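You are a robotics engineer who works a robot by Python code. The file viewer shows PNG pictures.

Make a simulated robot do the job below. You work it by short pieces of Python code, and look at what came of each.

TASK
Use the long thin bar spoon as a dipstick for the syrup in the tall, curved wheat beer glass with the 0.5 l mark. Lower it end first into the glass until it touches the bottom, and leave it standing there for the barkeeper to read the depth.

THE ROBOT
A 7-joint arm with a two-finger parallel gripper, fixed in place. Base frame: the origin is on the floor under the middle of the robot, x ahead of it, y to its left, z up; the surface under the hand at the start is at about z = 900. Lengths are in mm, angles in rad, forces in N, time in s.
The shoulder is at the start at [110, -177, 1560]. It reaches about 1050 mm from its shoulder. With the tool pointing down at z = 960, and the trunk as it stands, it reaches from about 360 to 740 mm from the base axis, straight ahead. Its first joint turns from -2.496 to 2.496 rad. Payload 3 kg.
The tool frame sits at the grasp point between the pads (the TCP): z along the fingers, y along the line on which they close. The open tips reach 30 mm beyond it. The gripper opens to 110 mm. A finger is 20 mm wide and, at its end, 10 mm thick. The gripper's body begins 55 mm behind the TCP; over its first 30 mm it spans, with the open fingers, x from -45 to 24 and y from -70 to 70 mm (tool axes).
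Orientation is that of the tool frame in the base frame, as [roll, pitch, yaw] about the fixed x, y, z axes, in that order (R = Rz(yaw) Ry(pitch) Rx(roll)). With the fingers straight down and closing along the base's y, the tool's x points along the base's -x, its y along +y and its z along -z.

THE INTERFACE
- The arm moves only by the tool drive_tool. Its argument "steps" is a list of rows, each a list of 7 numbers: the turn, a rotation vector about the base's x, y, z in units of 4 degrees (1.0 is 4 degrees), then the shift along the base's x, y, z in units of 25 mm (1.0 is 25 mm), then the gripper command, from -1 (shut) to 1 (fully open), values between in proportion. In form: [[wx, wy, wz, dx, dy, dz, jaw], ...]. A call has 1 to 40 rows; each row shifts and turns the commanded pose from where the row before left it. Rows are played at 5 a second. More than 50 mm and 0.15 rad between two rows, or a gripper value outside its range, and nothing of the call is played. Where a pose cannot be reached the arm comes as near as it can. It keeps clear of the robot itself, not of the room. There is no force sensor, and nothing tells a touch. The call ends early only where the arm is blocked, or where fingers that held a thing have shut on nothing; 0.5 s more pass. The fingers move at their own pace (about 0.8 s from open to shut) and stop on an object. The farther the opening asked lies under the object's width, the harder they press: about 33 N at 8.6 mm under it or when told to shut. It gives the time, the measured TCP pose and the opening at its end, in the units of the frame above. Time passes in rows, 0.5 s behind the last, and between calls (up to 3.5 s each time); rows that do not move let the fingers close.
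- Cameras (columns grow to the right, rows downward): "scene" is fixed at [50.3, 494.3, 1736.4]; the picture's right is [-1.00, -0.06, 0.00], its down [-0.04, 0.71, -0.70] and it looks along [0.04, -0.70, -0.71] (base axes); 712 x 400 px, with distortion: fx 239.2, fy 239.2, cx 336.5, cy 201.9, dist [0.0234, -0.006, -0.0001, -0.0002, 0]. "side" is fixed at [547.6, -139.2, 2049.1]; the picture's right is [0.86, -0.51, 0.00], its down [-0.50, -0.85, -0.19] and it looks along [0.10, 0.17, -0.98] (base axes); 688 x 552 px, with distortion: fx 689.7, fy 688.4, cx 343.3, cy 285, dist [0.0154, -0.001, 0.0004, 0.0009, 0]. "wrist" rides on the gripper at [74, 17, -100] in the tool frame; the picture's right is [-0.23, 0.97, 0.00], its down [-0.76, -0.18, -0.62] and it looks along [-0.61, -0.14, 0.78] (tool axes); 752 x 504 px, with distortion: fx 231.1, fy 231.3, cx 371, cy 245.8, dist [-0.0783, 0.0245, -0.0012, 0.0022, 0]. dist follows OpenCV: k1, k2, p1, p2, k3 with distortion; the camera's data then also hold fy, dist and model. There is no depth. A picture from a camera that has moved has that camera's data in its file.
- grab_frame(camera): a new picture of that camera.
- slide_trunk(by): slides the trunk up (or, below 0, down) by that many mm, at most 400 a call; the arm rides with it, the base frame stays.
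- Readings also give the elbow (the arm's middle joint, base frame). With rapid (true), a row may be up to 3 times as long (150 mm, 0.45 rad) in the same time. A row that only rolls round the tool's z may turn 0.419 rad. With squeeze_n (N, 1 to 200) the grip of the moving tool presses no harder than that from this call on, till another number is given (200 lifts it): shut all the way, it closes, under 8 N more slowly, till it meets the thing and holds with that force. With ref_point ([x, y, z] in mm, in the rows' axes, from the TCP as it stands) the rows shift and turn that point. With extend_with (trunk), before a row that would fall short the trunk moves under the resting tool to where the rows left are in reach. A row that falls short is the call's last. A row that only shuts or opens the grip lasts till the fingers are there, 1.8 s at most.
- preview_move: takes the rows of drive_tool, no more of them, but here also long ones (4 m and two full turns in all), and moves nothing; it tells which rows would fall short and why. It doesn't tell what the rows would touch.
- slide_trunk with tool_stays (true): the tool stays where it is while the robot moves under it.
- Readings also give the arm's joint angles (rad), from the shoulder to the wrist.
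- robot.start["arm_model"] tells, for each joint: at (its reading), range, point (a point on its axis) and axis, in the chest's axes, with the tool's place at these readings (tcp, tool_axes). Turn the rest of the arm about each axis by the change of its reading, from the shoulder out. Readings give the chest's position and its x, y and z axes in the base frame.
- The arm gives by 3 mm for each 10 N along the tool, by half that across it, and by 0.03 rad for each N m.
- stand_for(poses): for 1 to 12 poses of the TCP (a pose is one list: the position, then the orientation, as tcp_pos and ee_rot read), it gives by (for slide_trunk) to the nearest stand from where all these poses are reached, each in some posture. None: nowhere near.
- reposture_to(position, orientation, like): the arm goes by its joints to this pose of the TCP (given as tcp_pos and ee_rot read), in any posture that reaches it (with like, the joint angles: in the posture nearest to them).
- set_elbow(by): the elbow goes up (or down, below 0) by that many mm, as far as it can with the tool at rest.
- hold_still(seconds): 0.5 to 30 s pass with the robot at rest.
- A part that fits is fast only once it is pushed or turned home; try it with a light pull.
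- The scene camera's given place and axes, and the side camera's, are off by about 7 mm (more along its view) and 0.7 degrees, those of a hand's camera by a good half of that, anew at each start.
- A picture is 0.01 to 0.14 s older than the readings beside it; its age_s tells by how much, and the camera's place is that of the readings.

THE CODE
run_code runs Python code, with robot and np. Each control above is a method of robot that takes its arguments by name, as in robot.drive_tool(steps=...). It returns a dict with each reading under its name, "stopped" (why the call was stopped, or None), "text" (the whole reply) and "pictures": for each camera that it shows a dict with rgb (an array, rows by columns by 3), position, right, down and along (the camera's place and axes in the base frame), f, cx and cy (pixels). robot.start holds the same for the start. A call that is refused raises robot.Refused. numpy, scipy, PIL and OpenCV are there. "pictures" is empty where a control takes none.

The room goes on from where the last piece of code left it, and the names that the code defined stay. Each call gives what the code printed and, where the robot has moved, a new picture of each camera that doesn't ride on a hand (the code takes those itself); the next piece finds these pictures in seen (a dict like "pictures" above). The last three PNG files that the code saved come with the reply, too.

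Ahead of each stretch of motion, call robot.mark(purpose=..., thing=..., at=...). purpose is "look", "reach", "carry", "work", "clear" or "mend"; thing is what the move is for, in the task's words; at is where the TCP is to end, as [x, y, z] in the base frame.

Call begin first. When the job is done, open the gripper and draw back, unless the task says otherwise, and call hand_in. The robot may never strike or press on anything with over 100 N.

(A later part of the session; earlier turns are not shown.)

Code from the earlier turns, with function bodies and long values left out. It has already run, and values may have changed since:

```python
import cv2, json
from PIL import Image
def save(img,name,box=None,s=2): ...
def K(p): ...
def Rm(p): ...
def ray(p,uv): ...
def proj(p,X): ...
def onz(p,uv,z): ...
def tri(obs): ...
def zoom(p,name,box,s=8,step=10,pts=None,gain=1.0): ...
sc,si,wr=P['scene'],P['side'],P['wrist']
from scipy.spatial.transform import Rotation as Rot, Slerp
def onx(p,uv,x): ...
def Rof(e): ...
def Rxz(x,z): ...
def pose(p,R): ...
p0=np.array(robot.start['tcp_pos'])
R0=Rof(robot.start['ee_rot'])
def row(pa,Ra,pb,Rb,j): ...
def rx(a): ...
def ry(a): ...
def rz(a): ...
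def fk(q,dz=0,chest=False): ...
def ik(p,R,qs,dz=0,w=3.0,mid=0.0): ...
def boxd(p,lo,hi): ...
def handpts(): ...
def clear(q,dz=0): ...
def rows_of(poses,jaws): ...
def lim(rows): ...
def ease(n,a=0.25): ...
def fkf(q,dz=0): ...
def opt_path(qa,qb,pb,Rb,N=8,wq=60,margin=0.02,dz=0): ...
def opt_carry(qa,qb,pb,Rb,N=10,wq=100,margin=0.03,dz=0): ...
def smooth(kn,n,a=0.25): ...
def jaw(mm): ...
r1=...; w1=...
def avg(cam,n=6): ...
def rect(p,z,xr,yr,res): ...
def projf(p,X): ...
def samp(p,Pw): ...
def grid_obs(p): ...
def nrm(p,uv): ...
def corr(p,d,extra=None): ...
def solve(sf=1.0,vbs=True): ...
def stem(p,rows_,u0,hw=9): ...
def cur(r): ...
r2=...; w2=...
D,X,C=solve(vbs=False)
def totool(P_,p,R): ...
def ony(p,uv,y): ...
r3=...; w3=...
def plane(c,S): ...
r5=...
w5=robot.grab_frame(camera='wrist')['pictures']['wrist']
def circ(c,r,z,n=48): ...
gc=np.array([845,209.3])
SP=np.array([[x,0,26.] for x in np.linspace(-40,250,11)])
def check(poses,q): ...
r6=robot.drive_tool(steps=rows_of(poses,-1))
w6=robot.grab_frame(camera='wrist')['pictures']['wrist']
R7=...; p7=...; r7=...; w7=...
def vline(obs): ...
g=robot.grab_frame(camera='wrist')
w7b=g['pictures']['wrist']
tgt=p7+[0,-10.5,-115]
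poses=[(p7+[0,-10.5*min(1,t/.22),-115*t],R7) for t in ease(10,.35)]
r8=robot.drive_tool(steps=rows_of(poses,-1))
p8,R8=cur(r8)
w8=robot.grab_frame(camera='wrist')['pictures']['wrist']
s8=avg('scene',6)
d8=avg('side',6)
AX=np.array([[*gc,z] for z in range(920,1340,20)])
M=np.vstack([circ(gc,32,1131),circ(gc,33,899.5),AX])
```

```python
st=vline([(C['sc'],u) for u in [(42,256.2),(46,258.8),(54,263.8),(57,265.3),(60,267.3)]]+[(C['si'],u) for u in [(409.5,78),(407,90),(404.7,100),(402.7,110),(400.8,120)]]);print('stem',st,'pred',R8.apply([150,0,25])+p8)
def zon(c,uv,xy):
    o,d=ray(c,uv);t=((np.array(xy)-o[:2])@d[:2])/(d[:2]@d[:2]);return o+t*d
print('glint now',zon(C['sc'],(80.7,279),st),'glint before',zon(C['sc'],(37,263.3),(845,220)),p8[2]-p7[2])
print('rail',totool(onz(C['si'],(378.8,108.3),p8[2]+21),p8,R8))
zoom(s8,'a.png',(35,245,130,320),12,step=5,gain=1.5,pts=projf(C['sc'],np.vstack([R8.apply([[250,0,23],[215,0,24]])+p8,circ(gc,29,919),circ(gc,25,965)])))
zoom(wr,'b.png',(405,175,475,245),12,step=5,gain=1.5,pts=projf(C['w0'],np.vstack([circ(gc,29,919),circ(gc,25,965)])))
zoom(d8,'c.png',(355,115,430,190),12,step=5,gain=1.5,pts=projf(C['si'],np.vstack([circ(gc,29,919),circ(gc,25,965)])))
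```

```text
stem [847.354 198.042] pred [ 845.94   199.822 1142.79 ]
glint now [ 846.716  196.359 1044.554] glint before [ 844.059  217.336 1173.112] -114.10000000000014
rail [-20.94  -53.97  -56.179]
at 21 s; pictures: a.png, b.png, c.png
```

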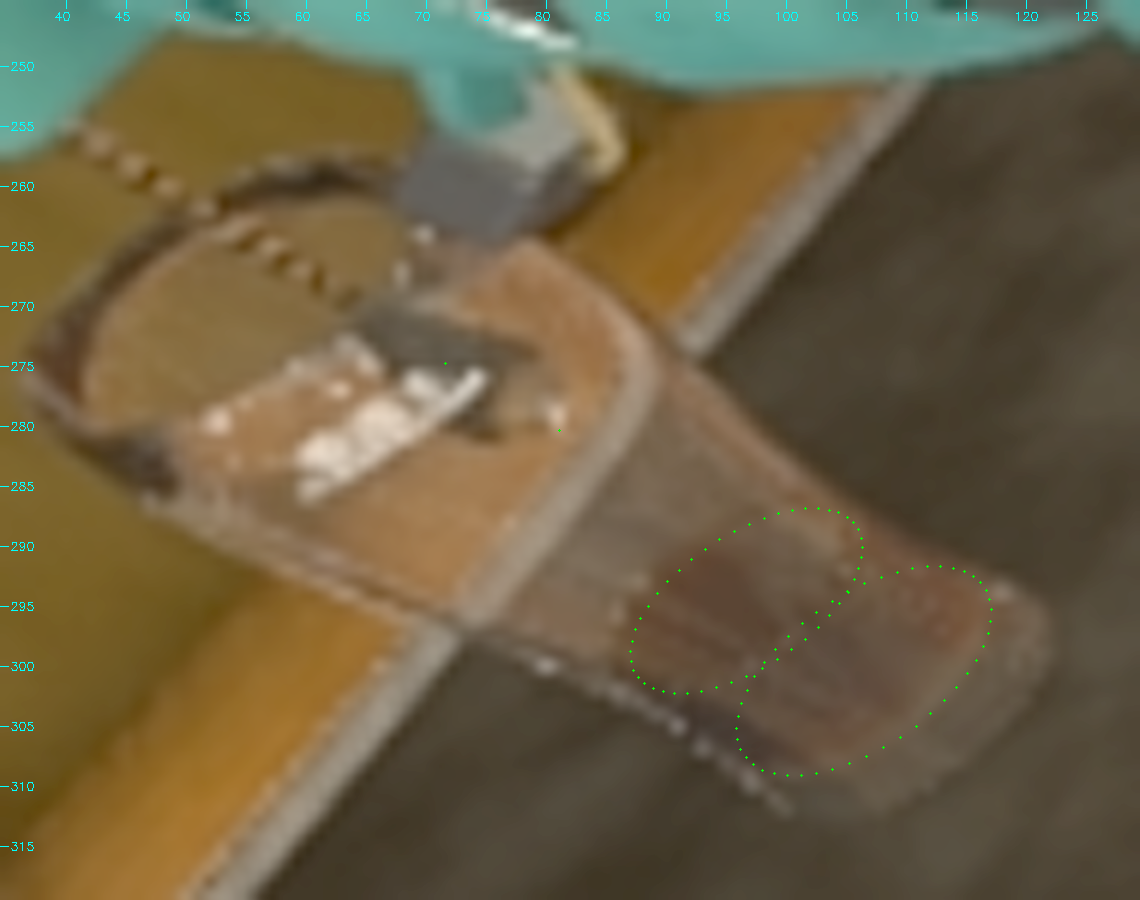

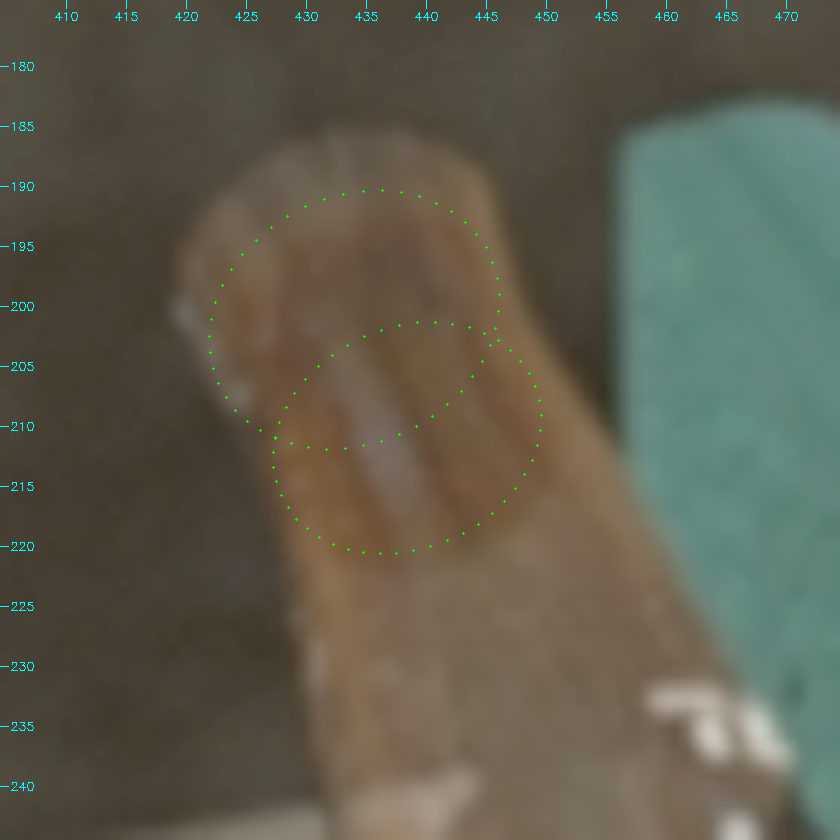

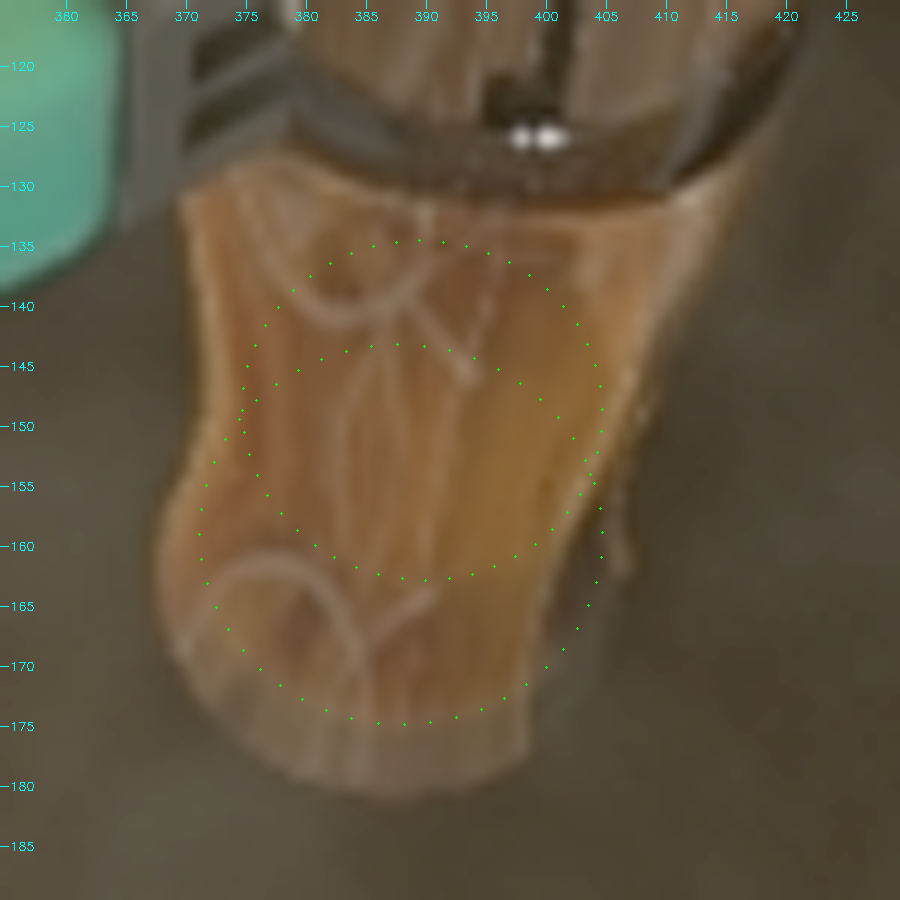

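```python
TIP=np.array([250,0,23.]);t8=R8.apply(TIP)+p8;print(t8)
poses=[]
for t in ease(12,.4):
    s=min(1,t/.35);R=Rot.from_euler('y',6.2*t,degrees=True)*R8
    poses.append((t8+[-1*s,9*s,(934-t8[2])*t]-R.apply(TIP),R))
rows=rows_of(poses,-1);pe,Re=poses[-1]
pv=robot.preview_move(steps=rows+[[0,0,0,0,0,-.9,-1],[0,0,0,-4,0,1,0]])['text'];print(pv,pe)
if pv.startswith('every'):
    robot.mark(purpose='carry',thing='bar spoon',at=(pe-[0,0,14]).tolist())
    r9=robot.drive_tool(steps=rows);print(r9['text'])
    p9,R9=cur(r9);print('tip',R9.apply(TIP)+p9)
    w9=avg('wrist',3);s9=avg('scene',6);d9=avg('side',6)
    M=np.vstack([circ(gc,32,1131),circ(gc,33,899.5),R9.apply(SP)+p9])
    zoom(s9,'a.png',(0,200,135,325),8,gain=1.4,pts=projf(C['sc'],M))
    zoom(d9,'b.png',(340,40,460,195),7,gain=1.5,pts=projf(C['si'],M))
    zoom(w9,'c.png',(200,0,520,300),4,step=20,gain=1.3,pts=projf(corr(w9,D[2]),circ(gc,32,1131)))
```

```text
[ 843.9    199.751 1042.791]
every row is in reach [ 847.135  208.9   1185.02 ]
time: 24.1
tcp_pos: [847.7, 208.4, 1184.8]
ee_rot: [-3.139, 1.461, 3.14]
opening: 2.9
joint angles: [-0.339, 0.354, -0.23, 0.101, -1.693, -0.255, 1.541]
elbow: [442.5, 75.1, 1222.8]
joints allow a turn about the tool's z of: [1.571, -5.411]
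trunk travel left (down, up): [-867.0, 23.0]
chest position: [3.4, -0.7, 1475.5]
chest axes: [[1.0, 0.0, -0.0021], [0.0, 1.0, 0.0001], [0.0021, -0.0001, 1.0]]
tip [843.167 208.348 933.785]
at 24 s; pictures: scene, side, a.png, b.png, c.png
```

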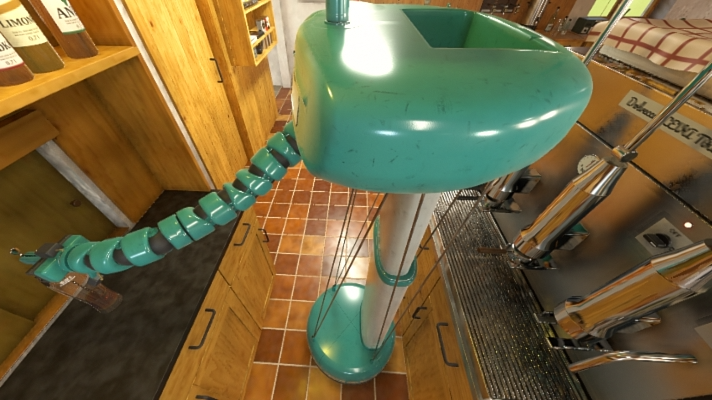

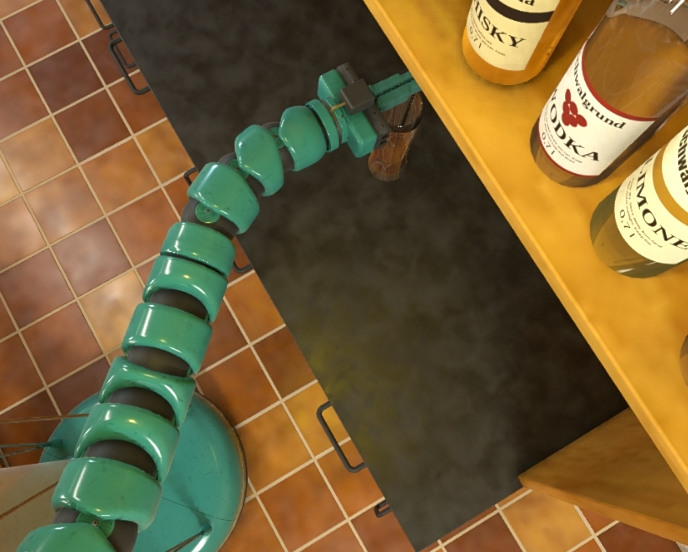

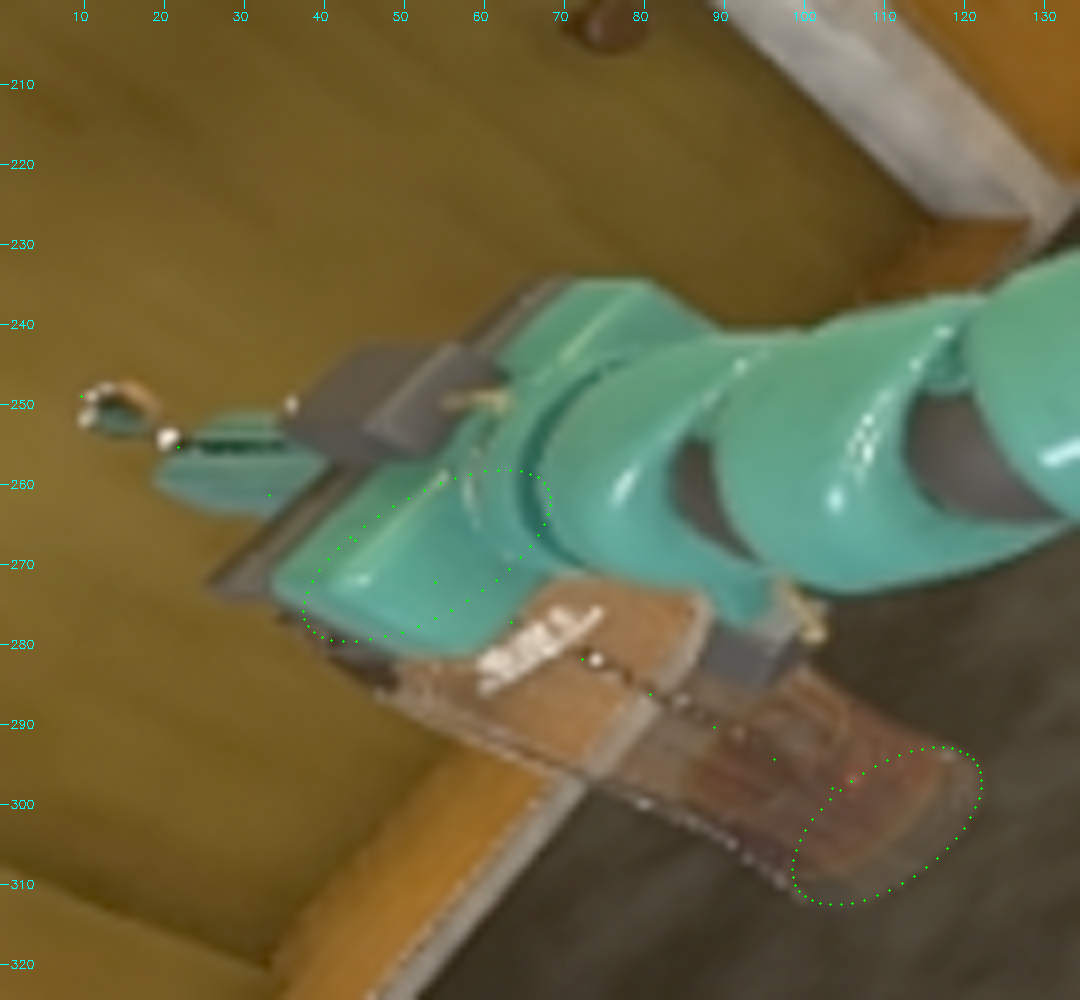

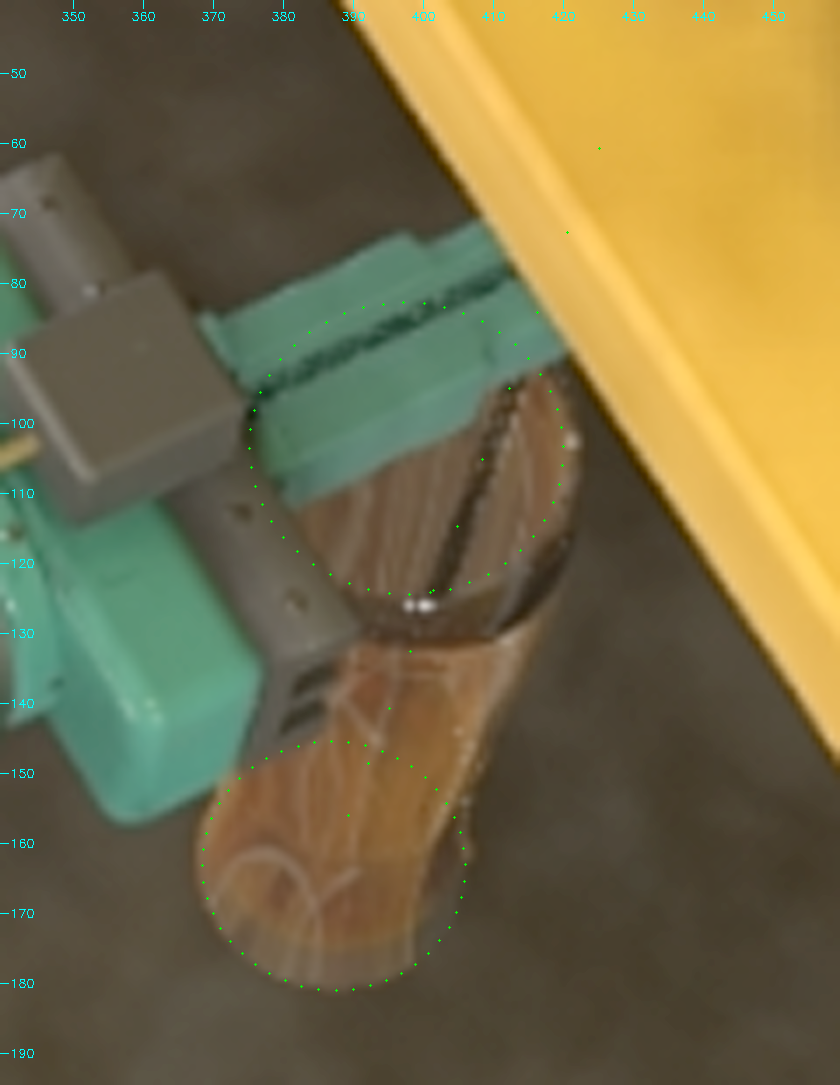

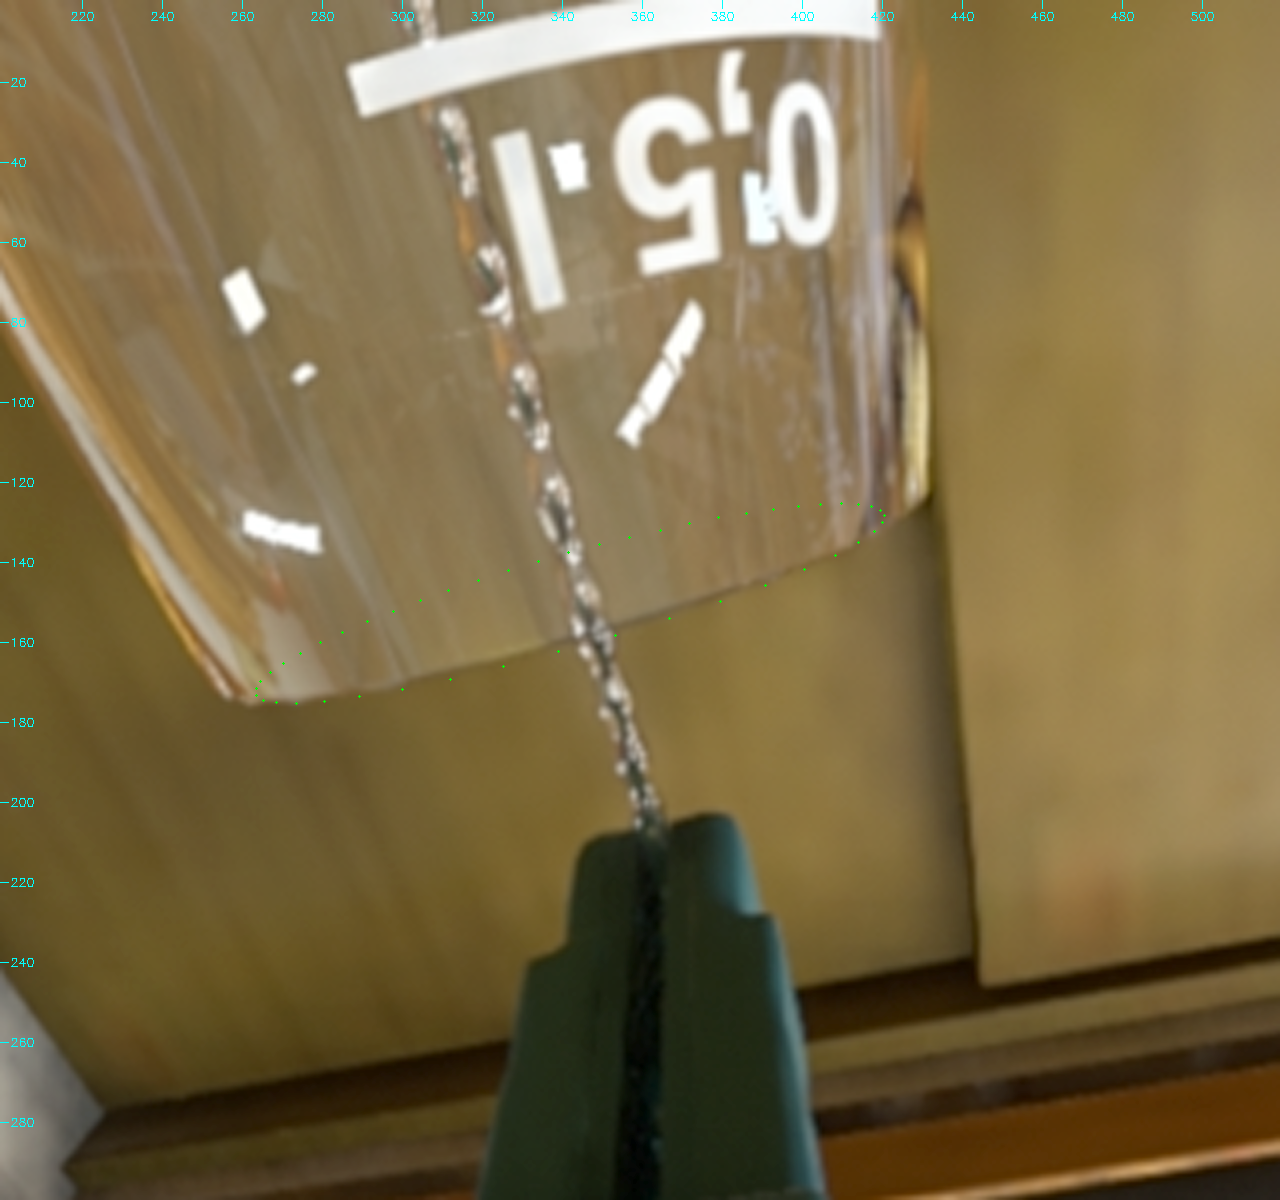

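```python
robot.mark(purpose='carry',thing='bar spoon',at=(p9-[0,0,16]).tolist())
rows=[[0,0,0,0,0,-d/25,-1] for d in (4,4,3,2,2,1)]
r10=robot.drive_tool(steps=rows,squeeze_n=4);print(r10['text'])
p10,R10=cur(r10);print('tip',R10.apply(TIP)+p10)
w10=avg('wrist',3);s10=avg('scene',6);d10=avg('side',6)
def strip(w):
    c=corr(w9,D[2]);xs=np.arange(5,100,.1);ys=np.arange(-8,8,.1);Xg,Yg=np.meshgrid(xs,ys)
    uv=projf(c,R9.apply(np.c_[Xg.ravel(),Yg.ravel(),np.full(Xg.size,26)])+p9).reshape(*Xg.shape,2).astype(np.float32)
    return cv2.remap(w['rgb'],uv[...,0],uv[...,1],cv2.INTER_CUBIC)
Image.fromarray(np.vstack([strip(w) for w in (w7,w8,w9,w10)])).save('b.png')
M=np.vstack([circ(gc,32,1131),circ(gc,33,899.5),R10.apply(SP)+p10])
zoom(s10,'a.png',(0,225,135,325),9,gain=1.4,pts=projf(C['sc'],M))
zoom(w10,'c.png',(200,0,520,300),4,step=20,gain=1.3,pts=projf(corr(w10,D[2]),circ(gc,32,1131)))
```

```text
time: 25.5
tcp_pos: [848.6, 206.8, 1171.0]
ee_rot: [3.129, 1.467, 3.122]
opening: 3.8
joint angles: [-0.396, 0.358, -0.188, 0.091, -1.71, -0.25, 1.616]
elbow: [443.4, 77.1, 1221.9]
joints allow a turn about the tool's z of: [1.396, -5.411]
trunk travel left (down, up): [-867.0, 23.0]
chest position: [2.4, -1.4, 1475.4]
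chest axes: [[1.0, 0.0, -0.0016], [0.0, 1.0, 0.0002], [0.0016, -0.0002, 1.0]]
tip [845.578 207.149 919.963]
at 25 s; pictures: scene, side, b.png, a.png, c.png
```

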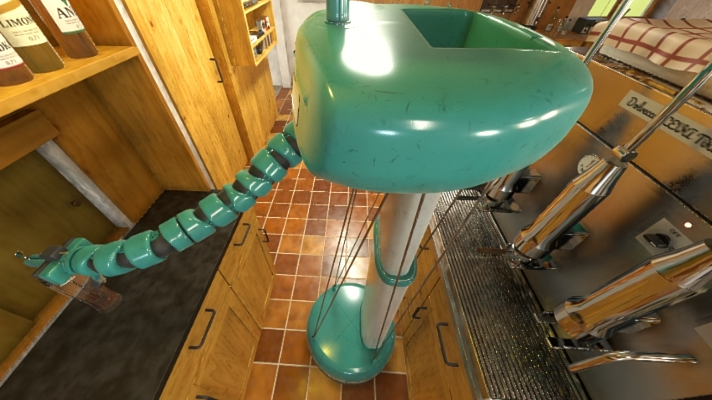

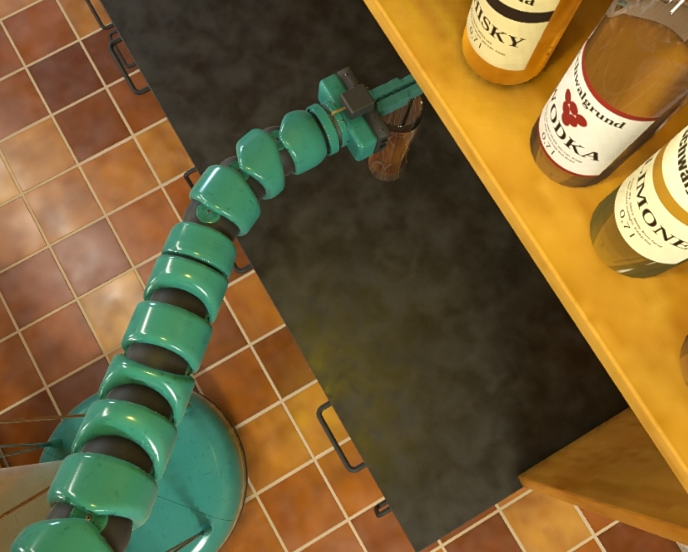

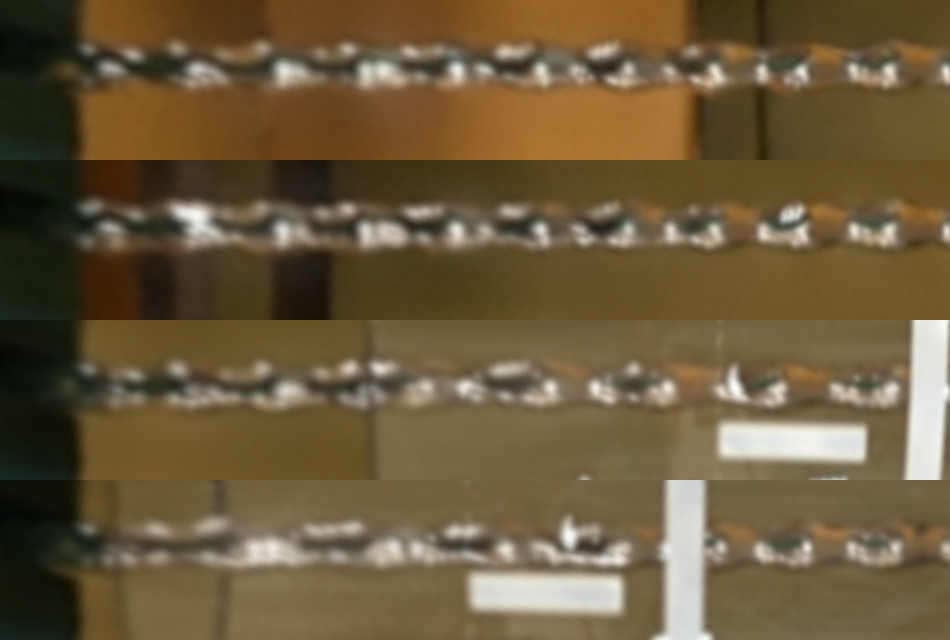

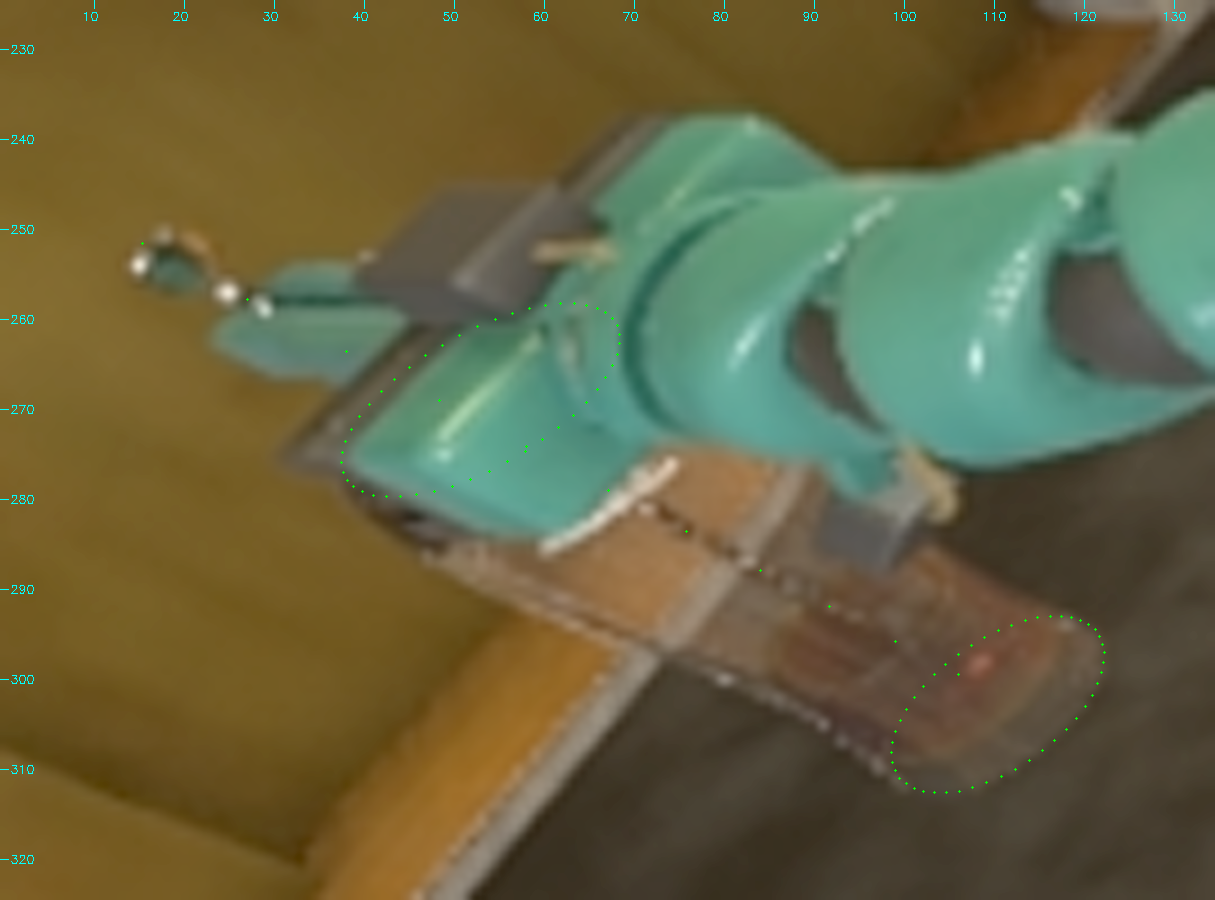

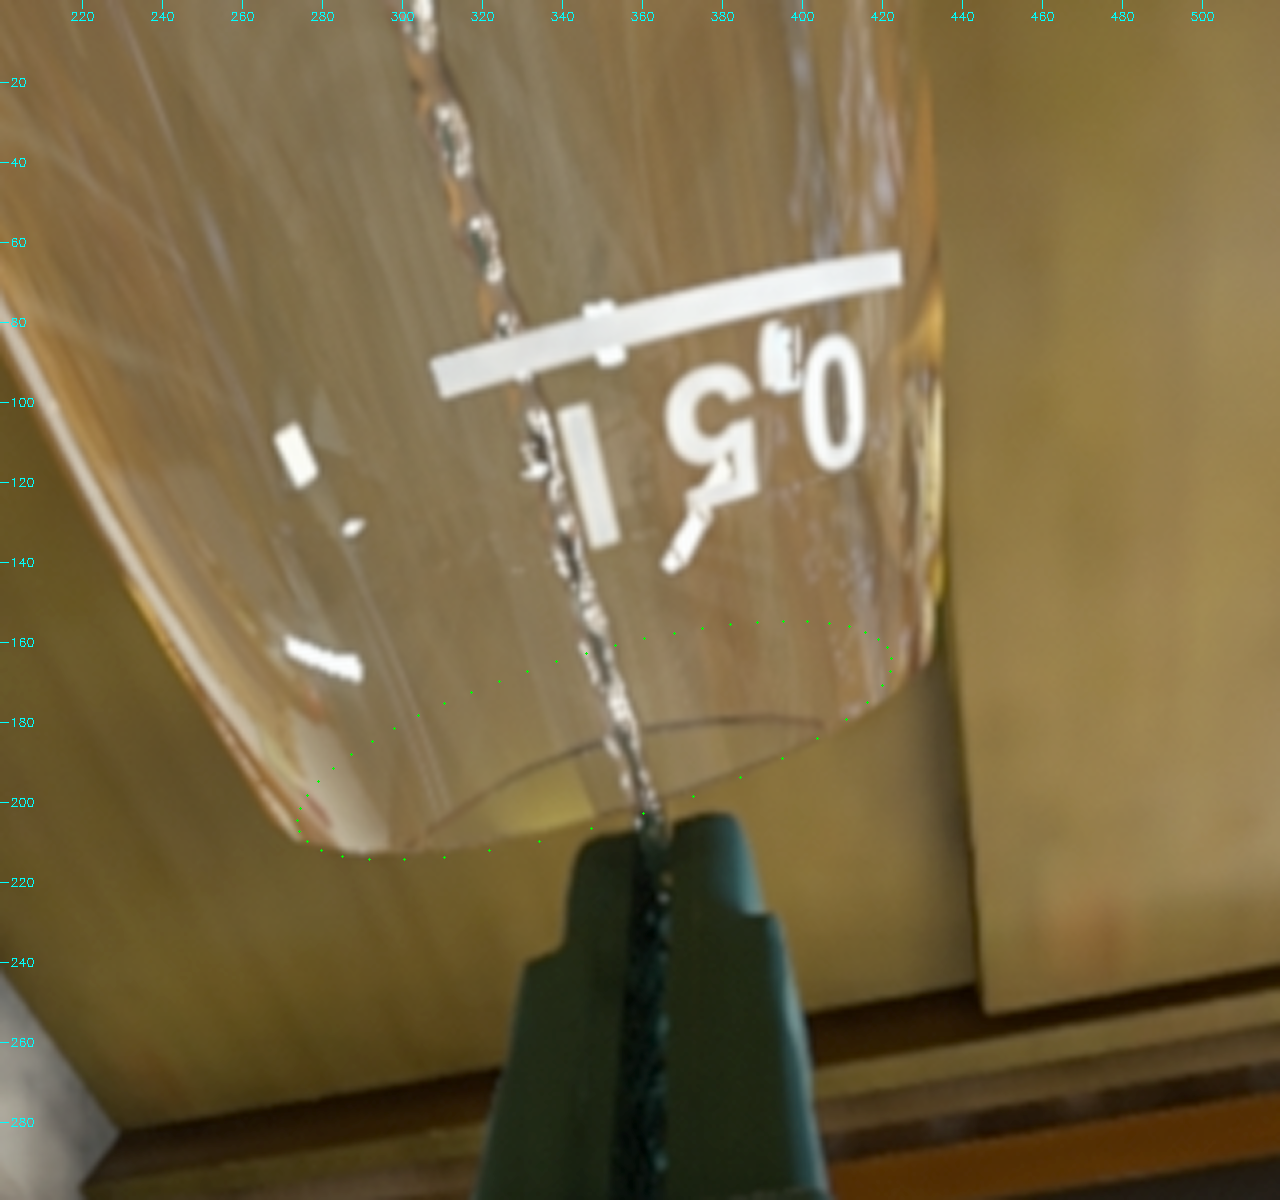

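```python
pend=p10+[-130,0,25]
poses=[(p10+(pend-p10)*t,R10) for t in ease(8,.4)]
rows=[[0,0,0,0,0,0,jaw(24)],[0,0,0,0,0,0,jaw(24)]]+rows_of(poses,[jaw(m) for m in (30,40,55,70,90,110,110,110)])
pv=robot.preview_move(steps=rows)['text'];print(pv)
if pv.startswith('every'):
    robot.mark(purpose='clear',thing='bar spoon',at=pend.tolist())
    r11=robot.drive_tool(steps=rows);print(r11['text'])
    w11=avg('wrist',3);s11=avg('scene',6);d11=avg('side',6)
    M=np.vstack([circ(gc,32,1131),circ(gc,33,899.5)])
    zoom(s11,'a.png',(0,225,135,325),9,gain=1.4,pts=projf(C['sc'],M))
    zoom(d11,'b.png',(340,40,460,195),7,gain=1.5,pts=projf(C['si'],M))
    zoom(w11,'c.png',(200,0,520,300),4,step=20,gain=1.3,pts=projf(corr(w11,D[2]),circ(gc,32,1131)))
```

```text
every row is in reach
time: 28.2
tcp_pos: [718.1, 208.1, 1194.4]
ee_rot: [-3.125, 1.46, -3.123]
opening: 109.9
joint angles: [-0.288, 0.188, -0.445, 0.276, -1.862, -0.246, 1.073]
elbow: [303.4, 93.5, 1177.3]
joints allow a turn about the tool's z of: [1.92, -4.189]
trunk travel left (down, up): [-867.0, 23.0]
chest position: [2.2, -1.4, 1475.2]
chest axes: [[1.0, 0.0003, -0.0014], [-0.0003, 1.0, 0.0002], [0.0014, -0.0002, 1.0]]
at 28 s; pictures: scene, side, a.png, b.png, c.png
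```

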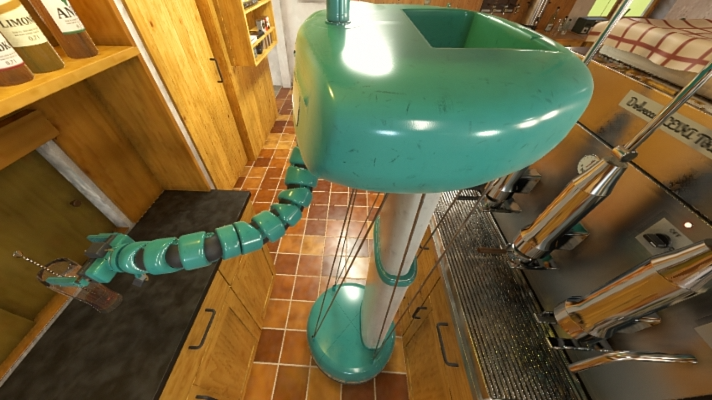

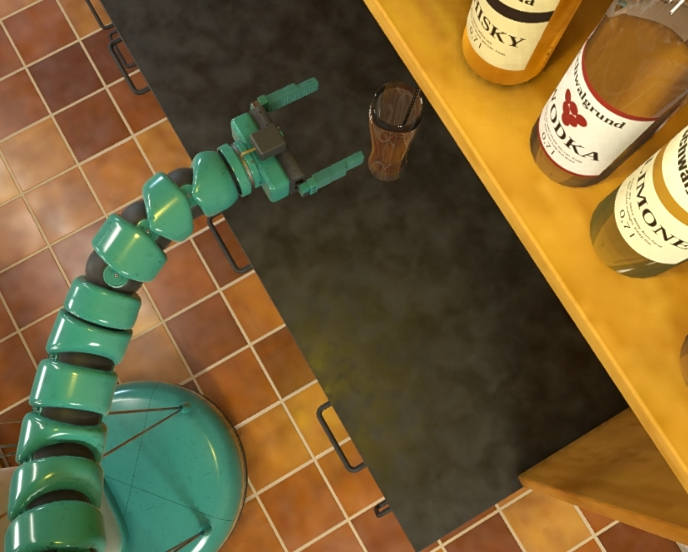

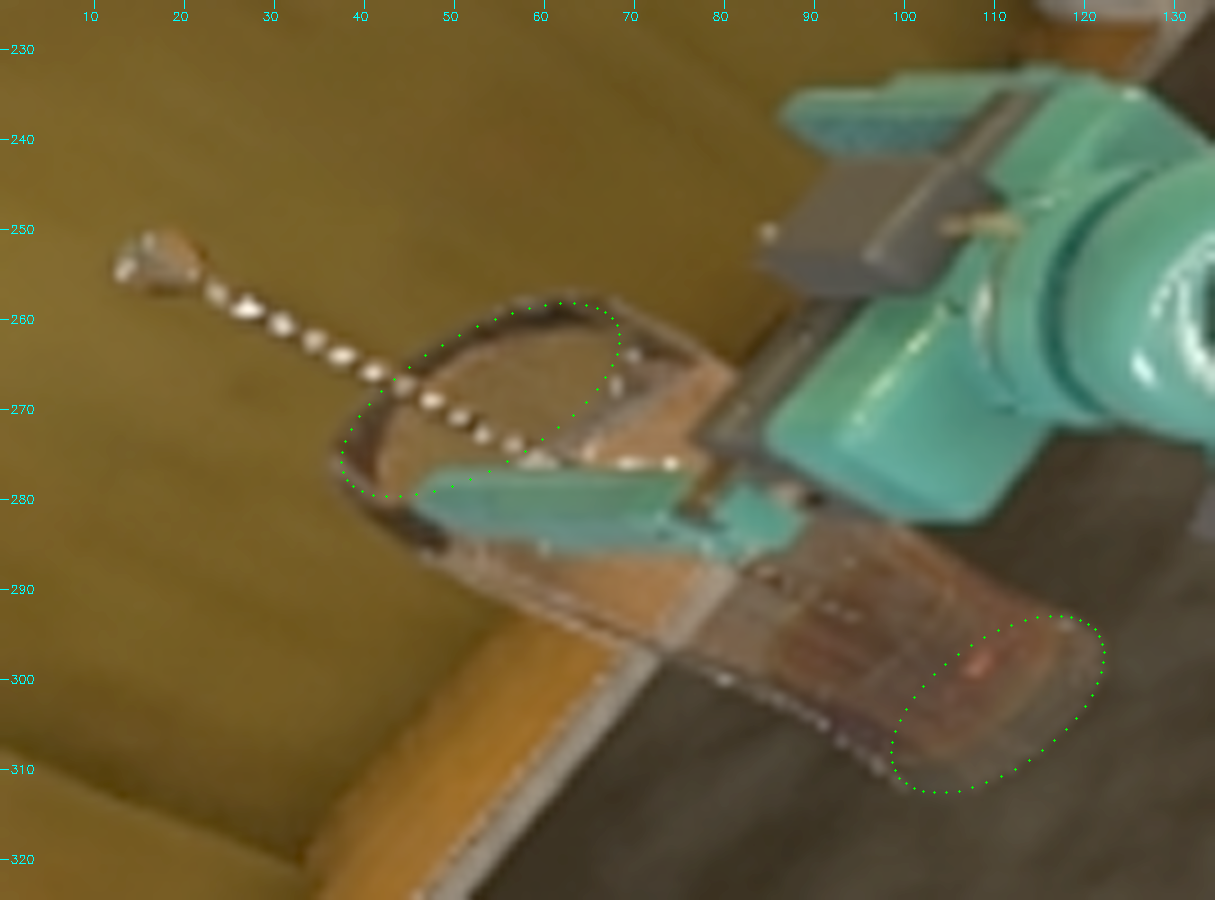

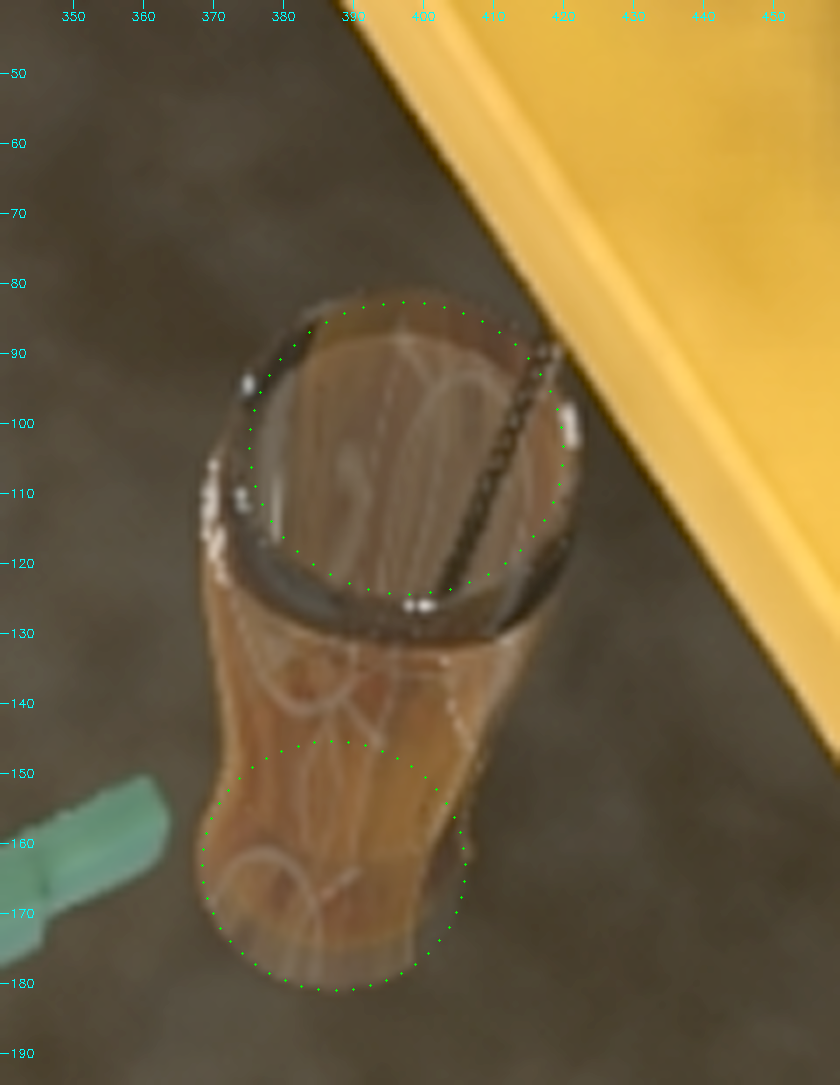

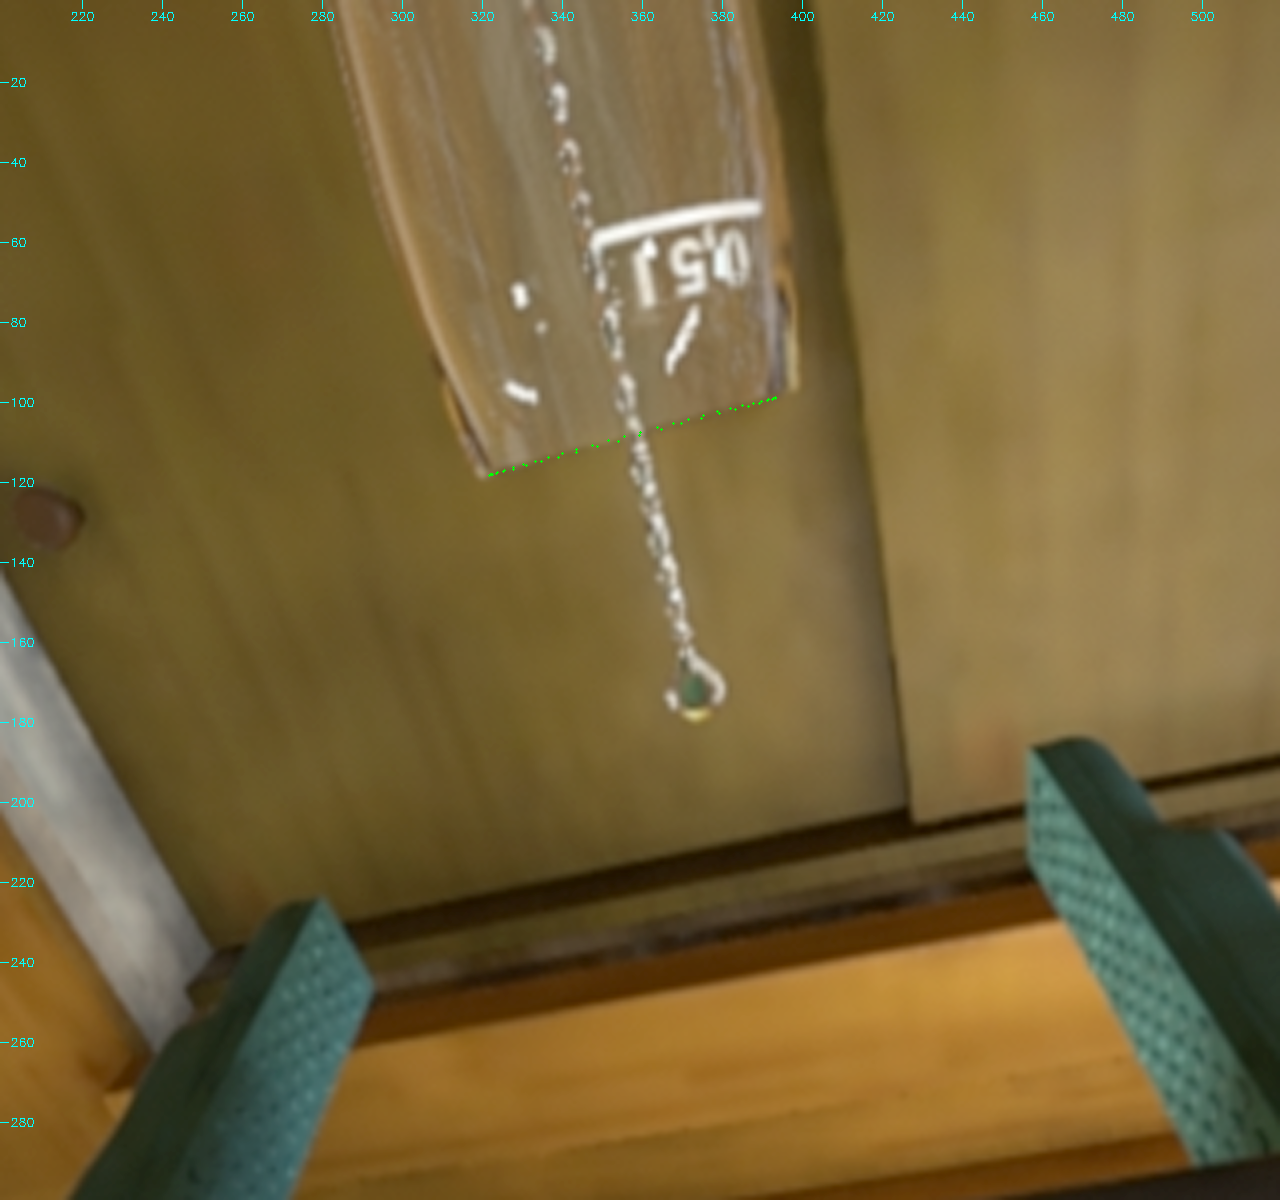

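```python
top,e=tri([(C['sc'],(13,251.7)),(corr(w11,D[2]),(374,179.8))]);print('top',top,e,'tip z',top[2]-289*np.cos(np.radians(7.5)))
n=robot.grab_frame(camera='wrist')['pictures']['wrist'];print('changed px',(np.abs(n['rgb'].astype(int)-w11['rgb']).max(2)>40).sum())
```

```text
top [ 884.673  206.875 1207.653] [0.3, 0.3] tip z 921.1249401177872
changed px 0
at 28 s; pictures: none, as the robot has not moved
```

Request:
hand_in()

```text
Handed in.
```

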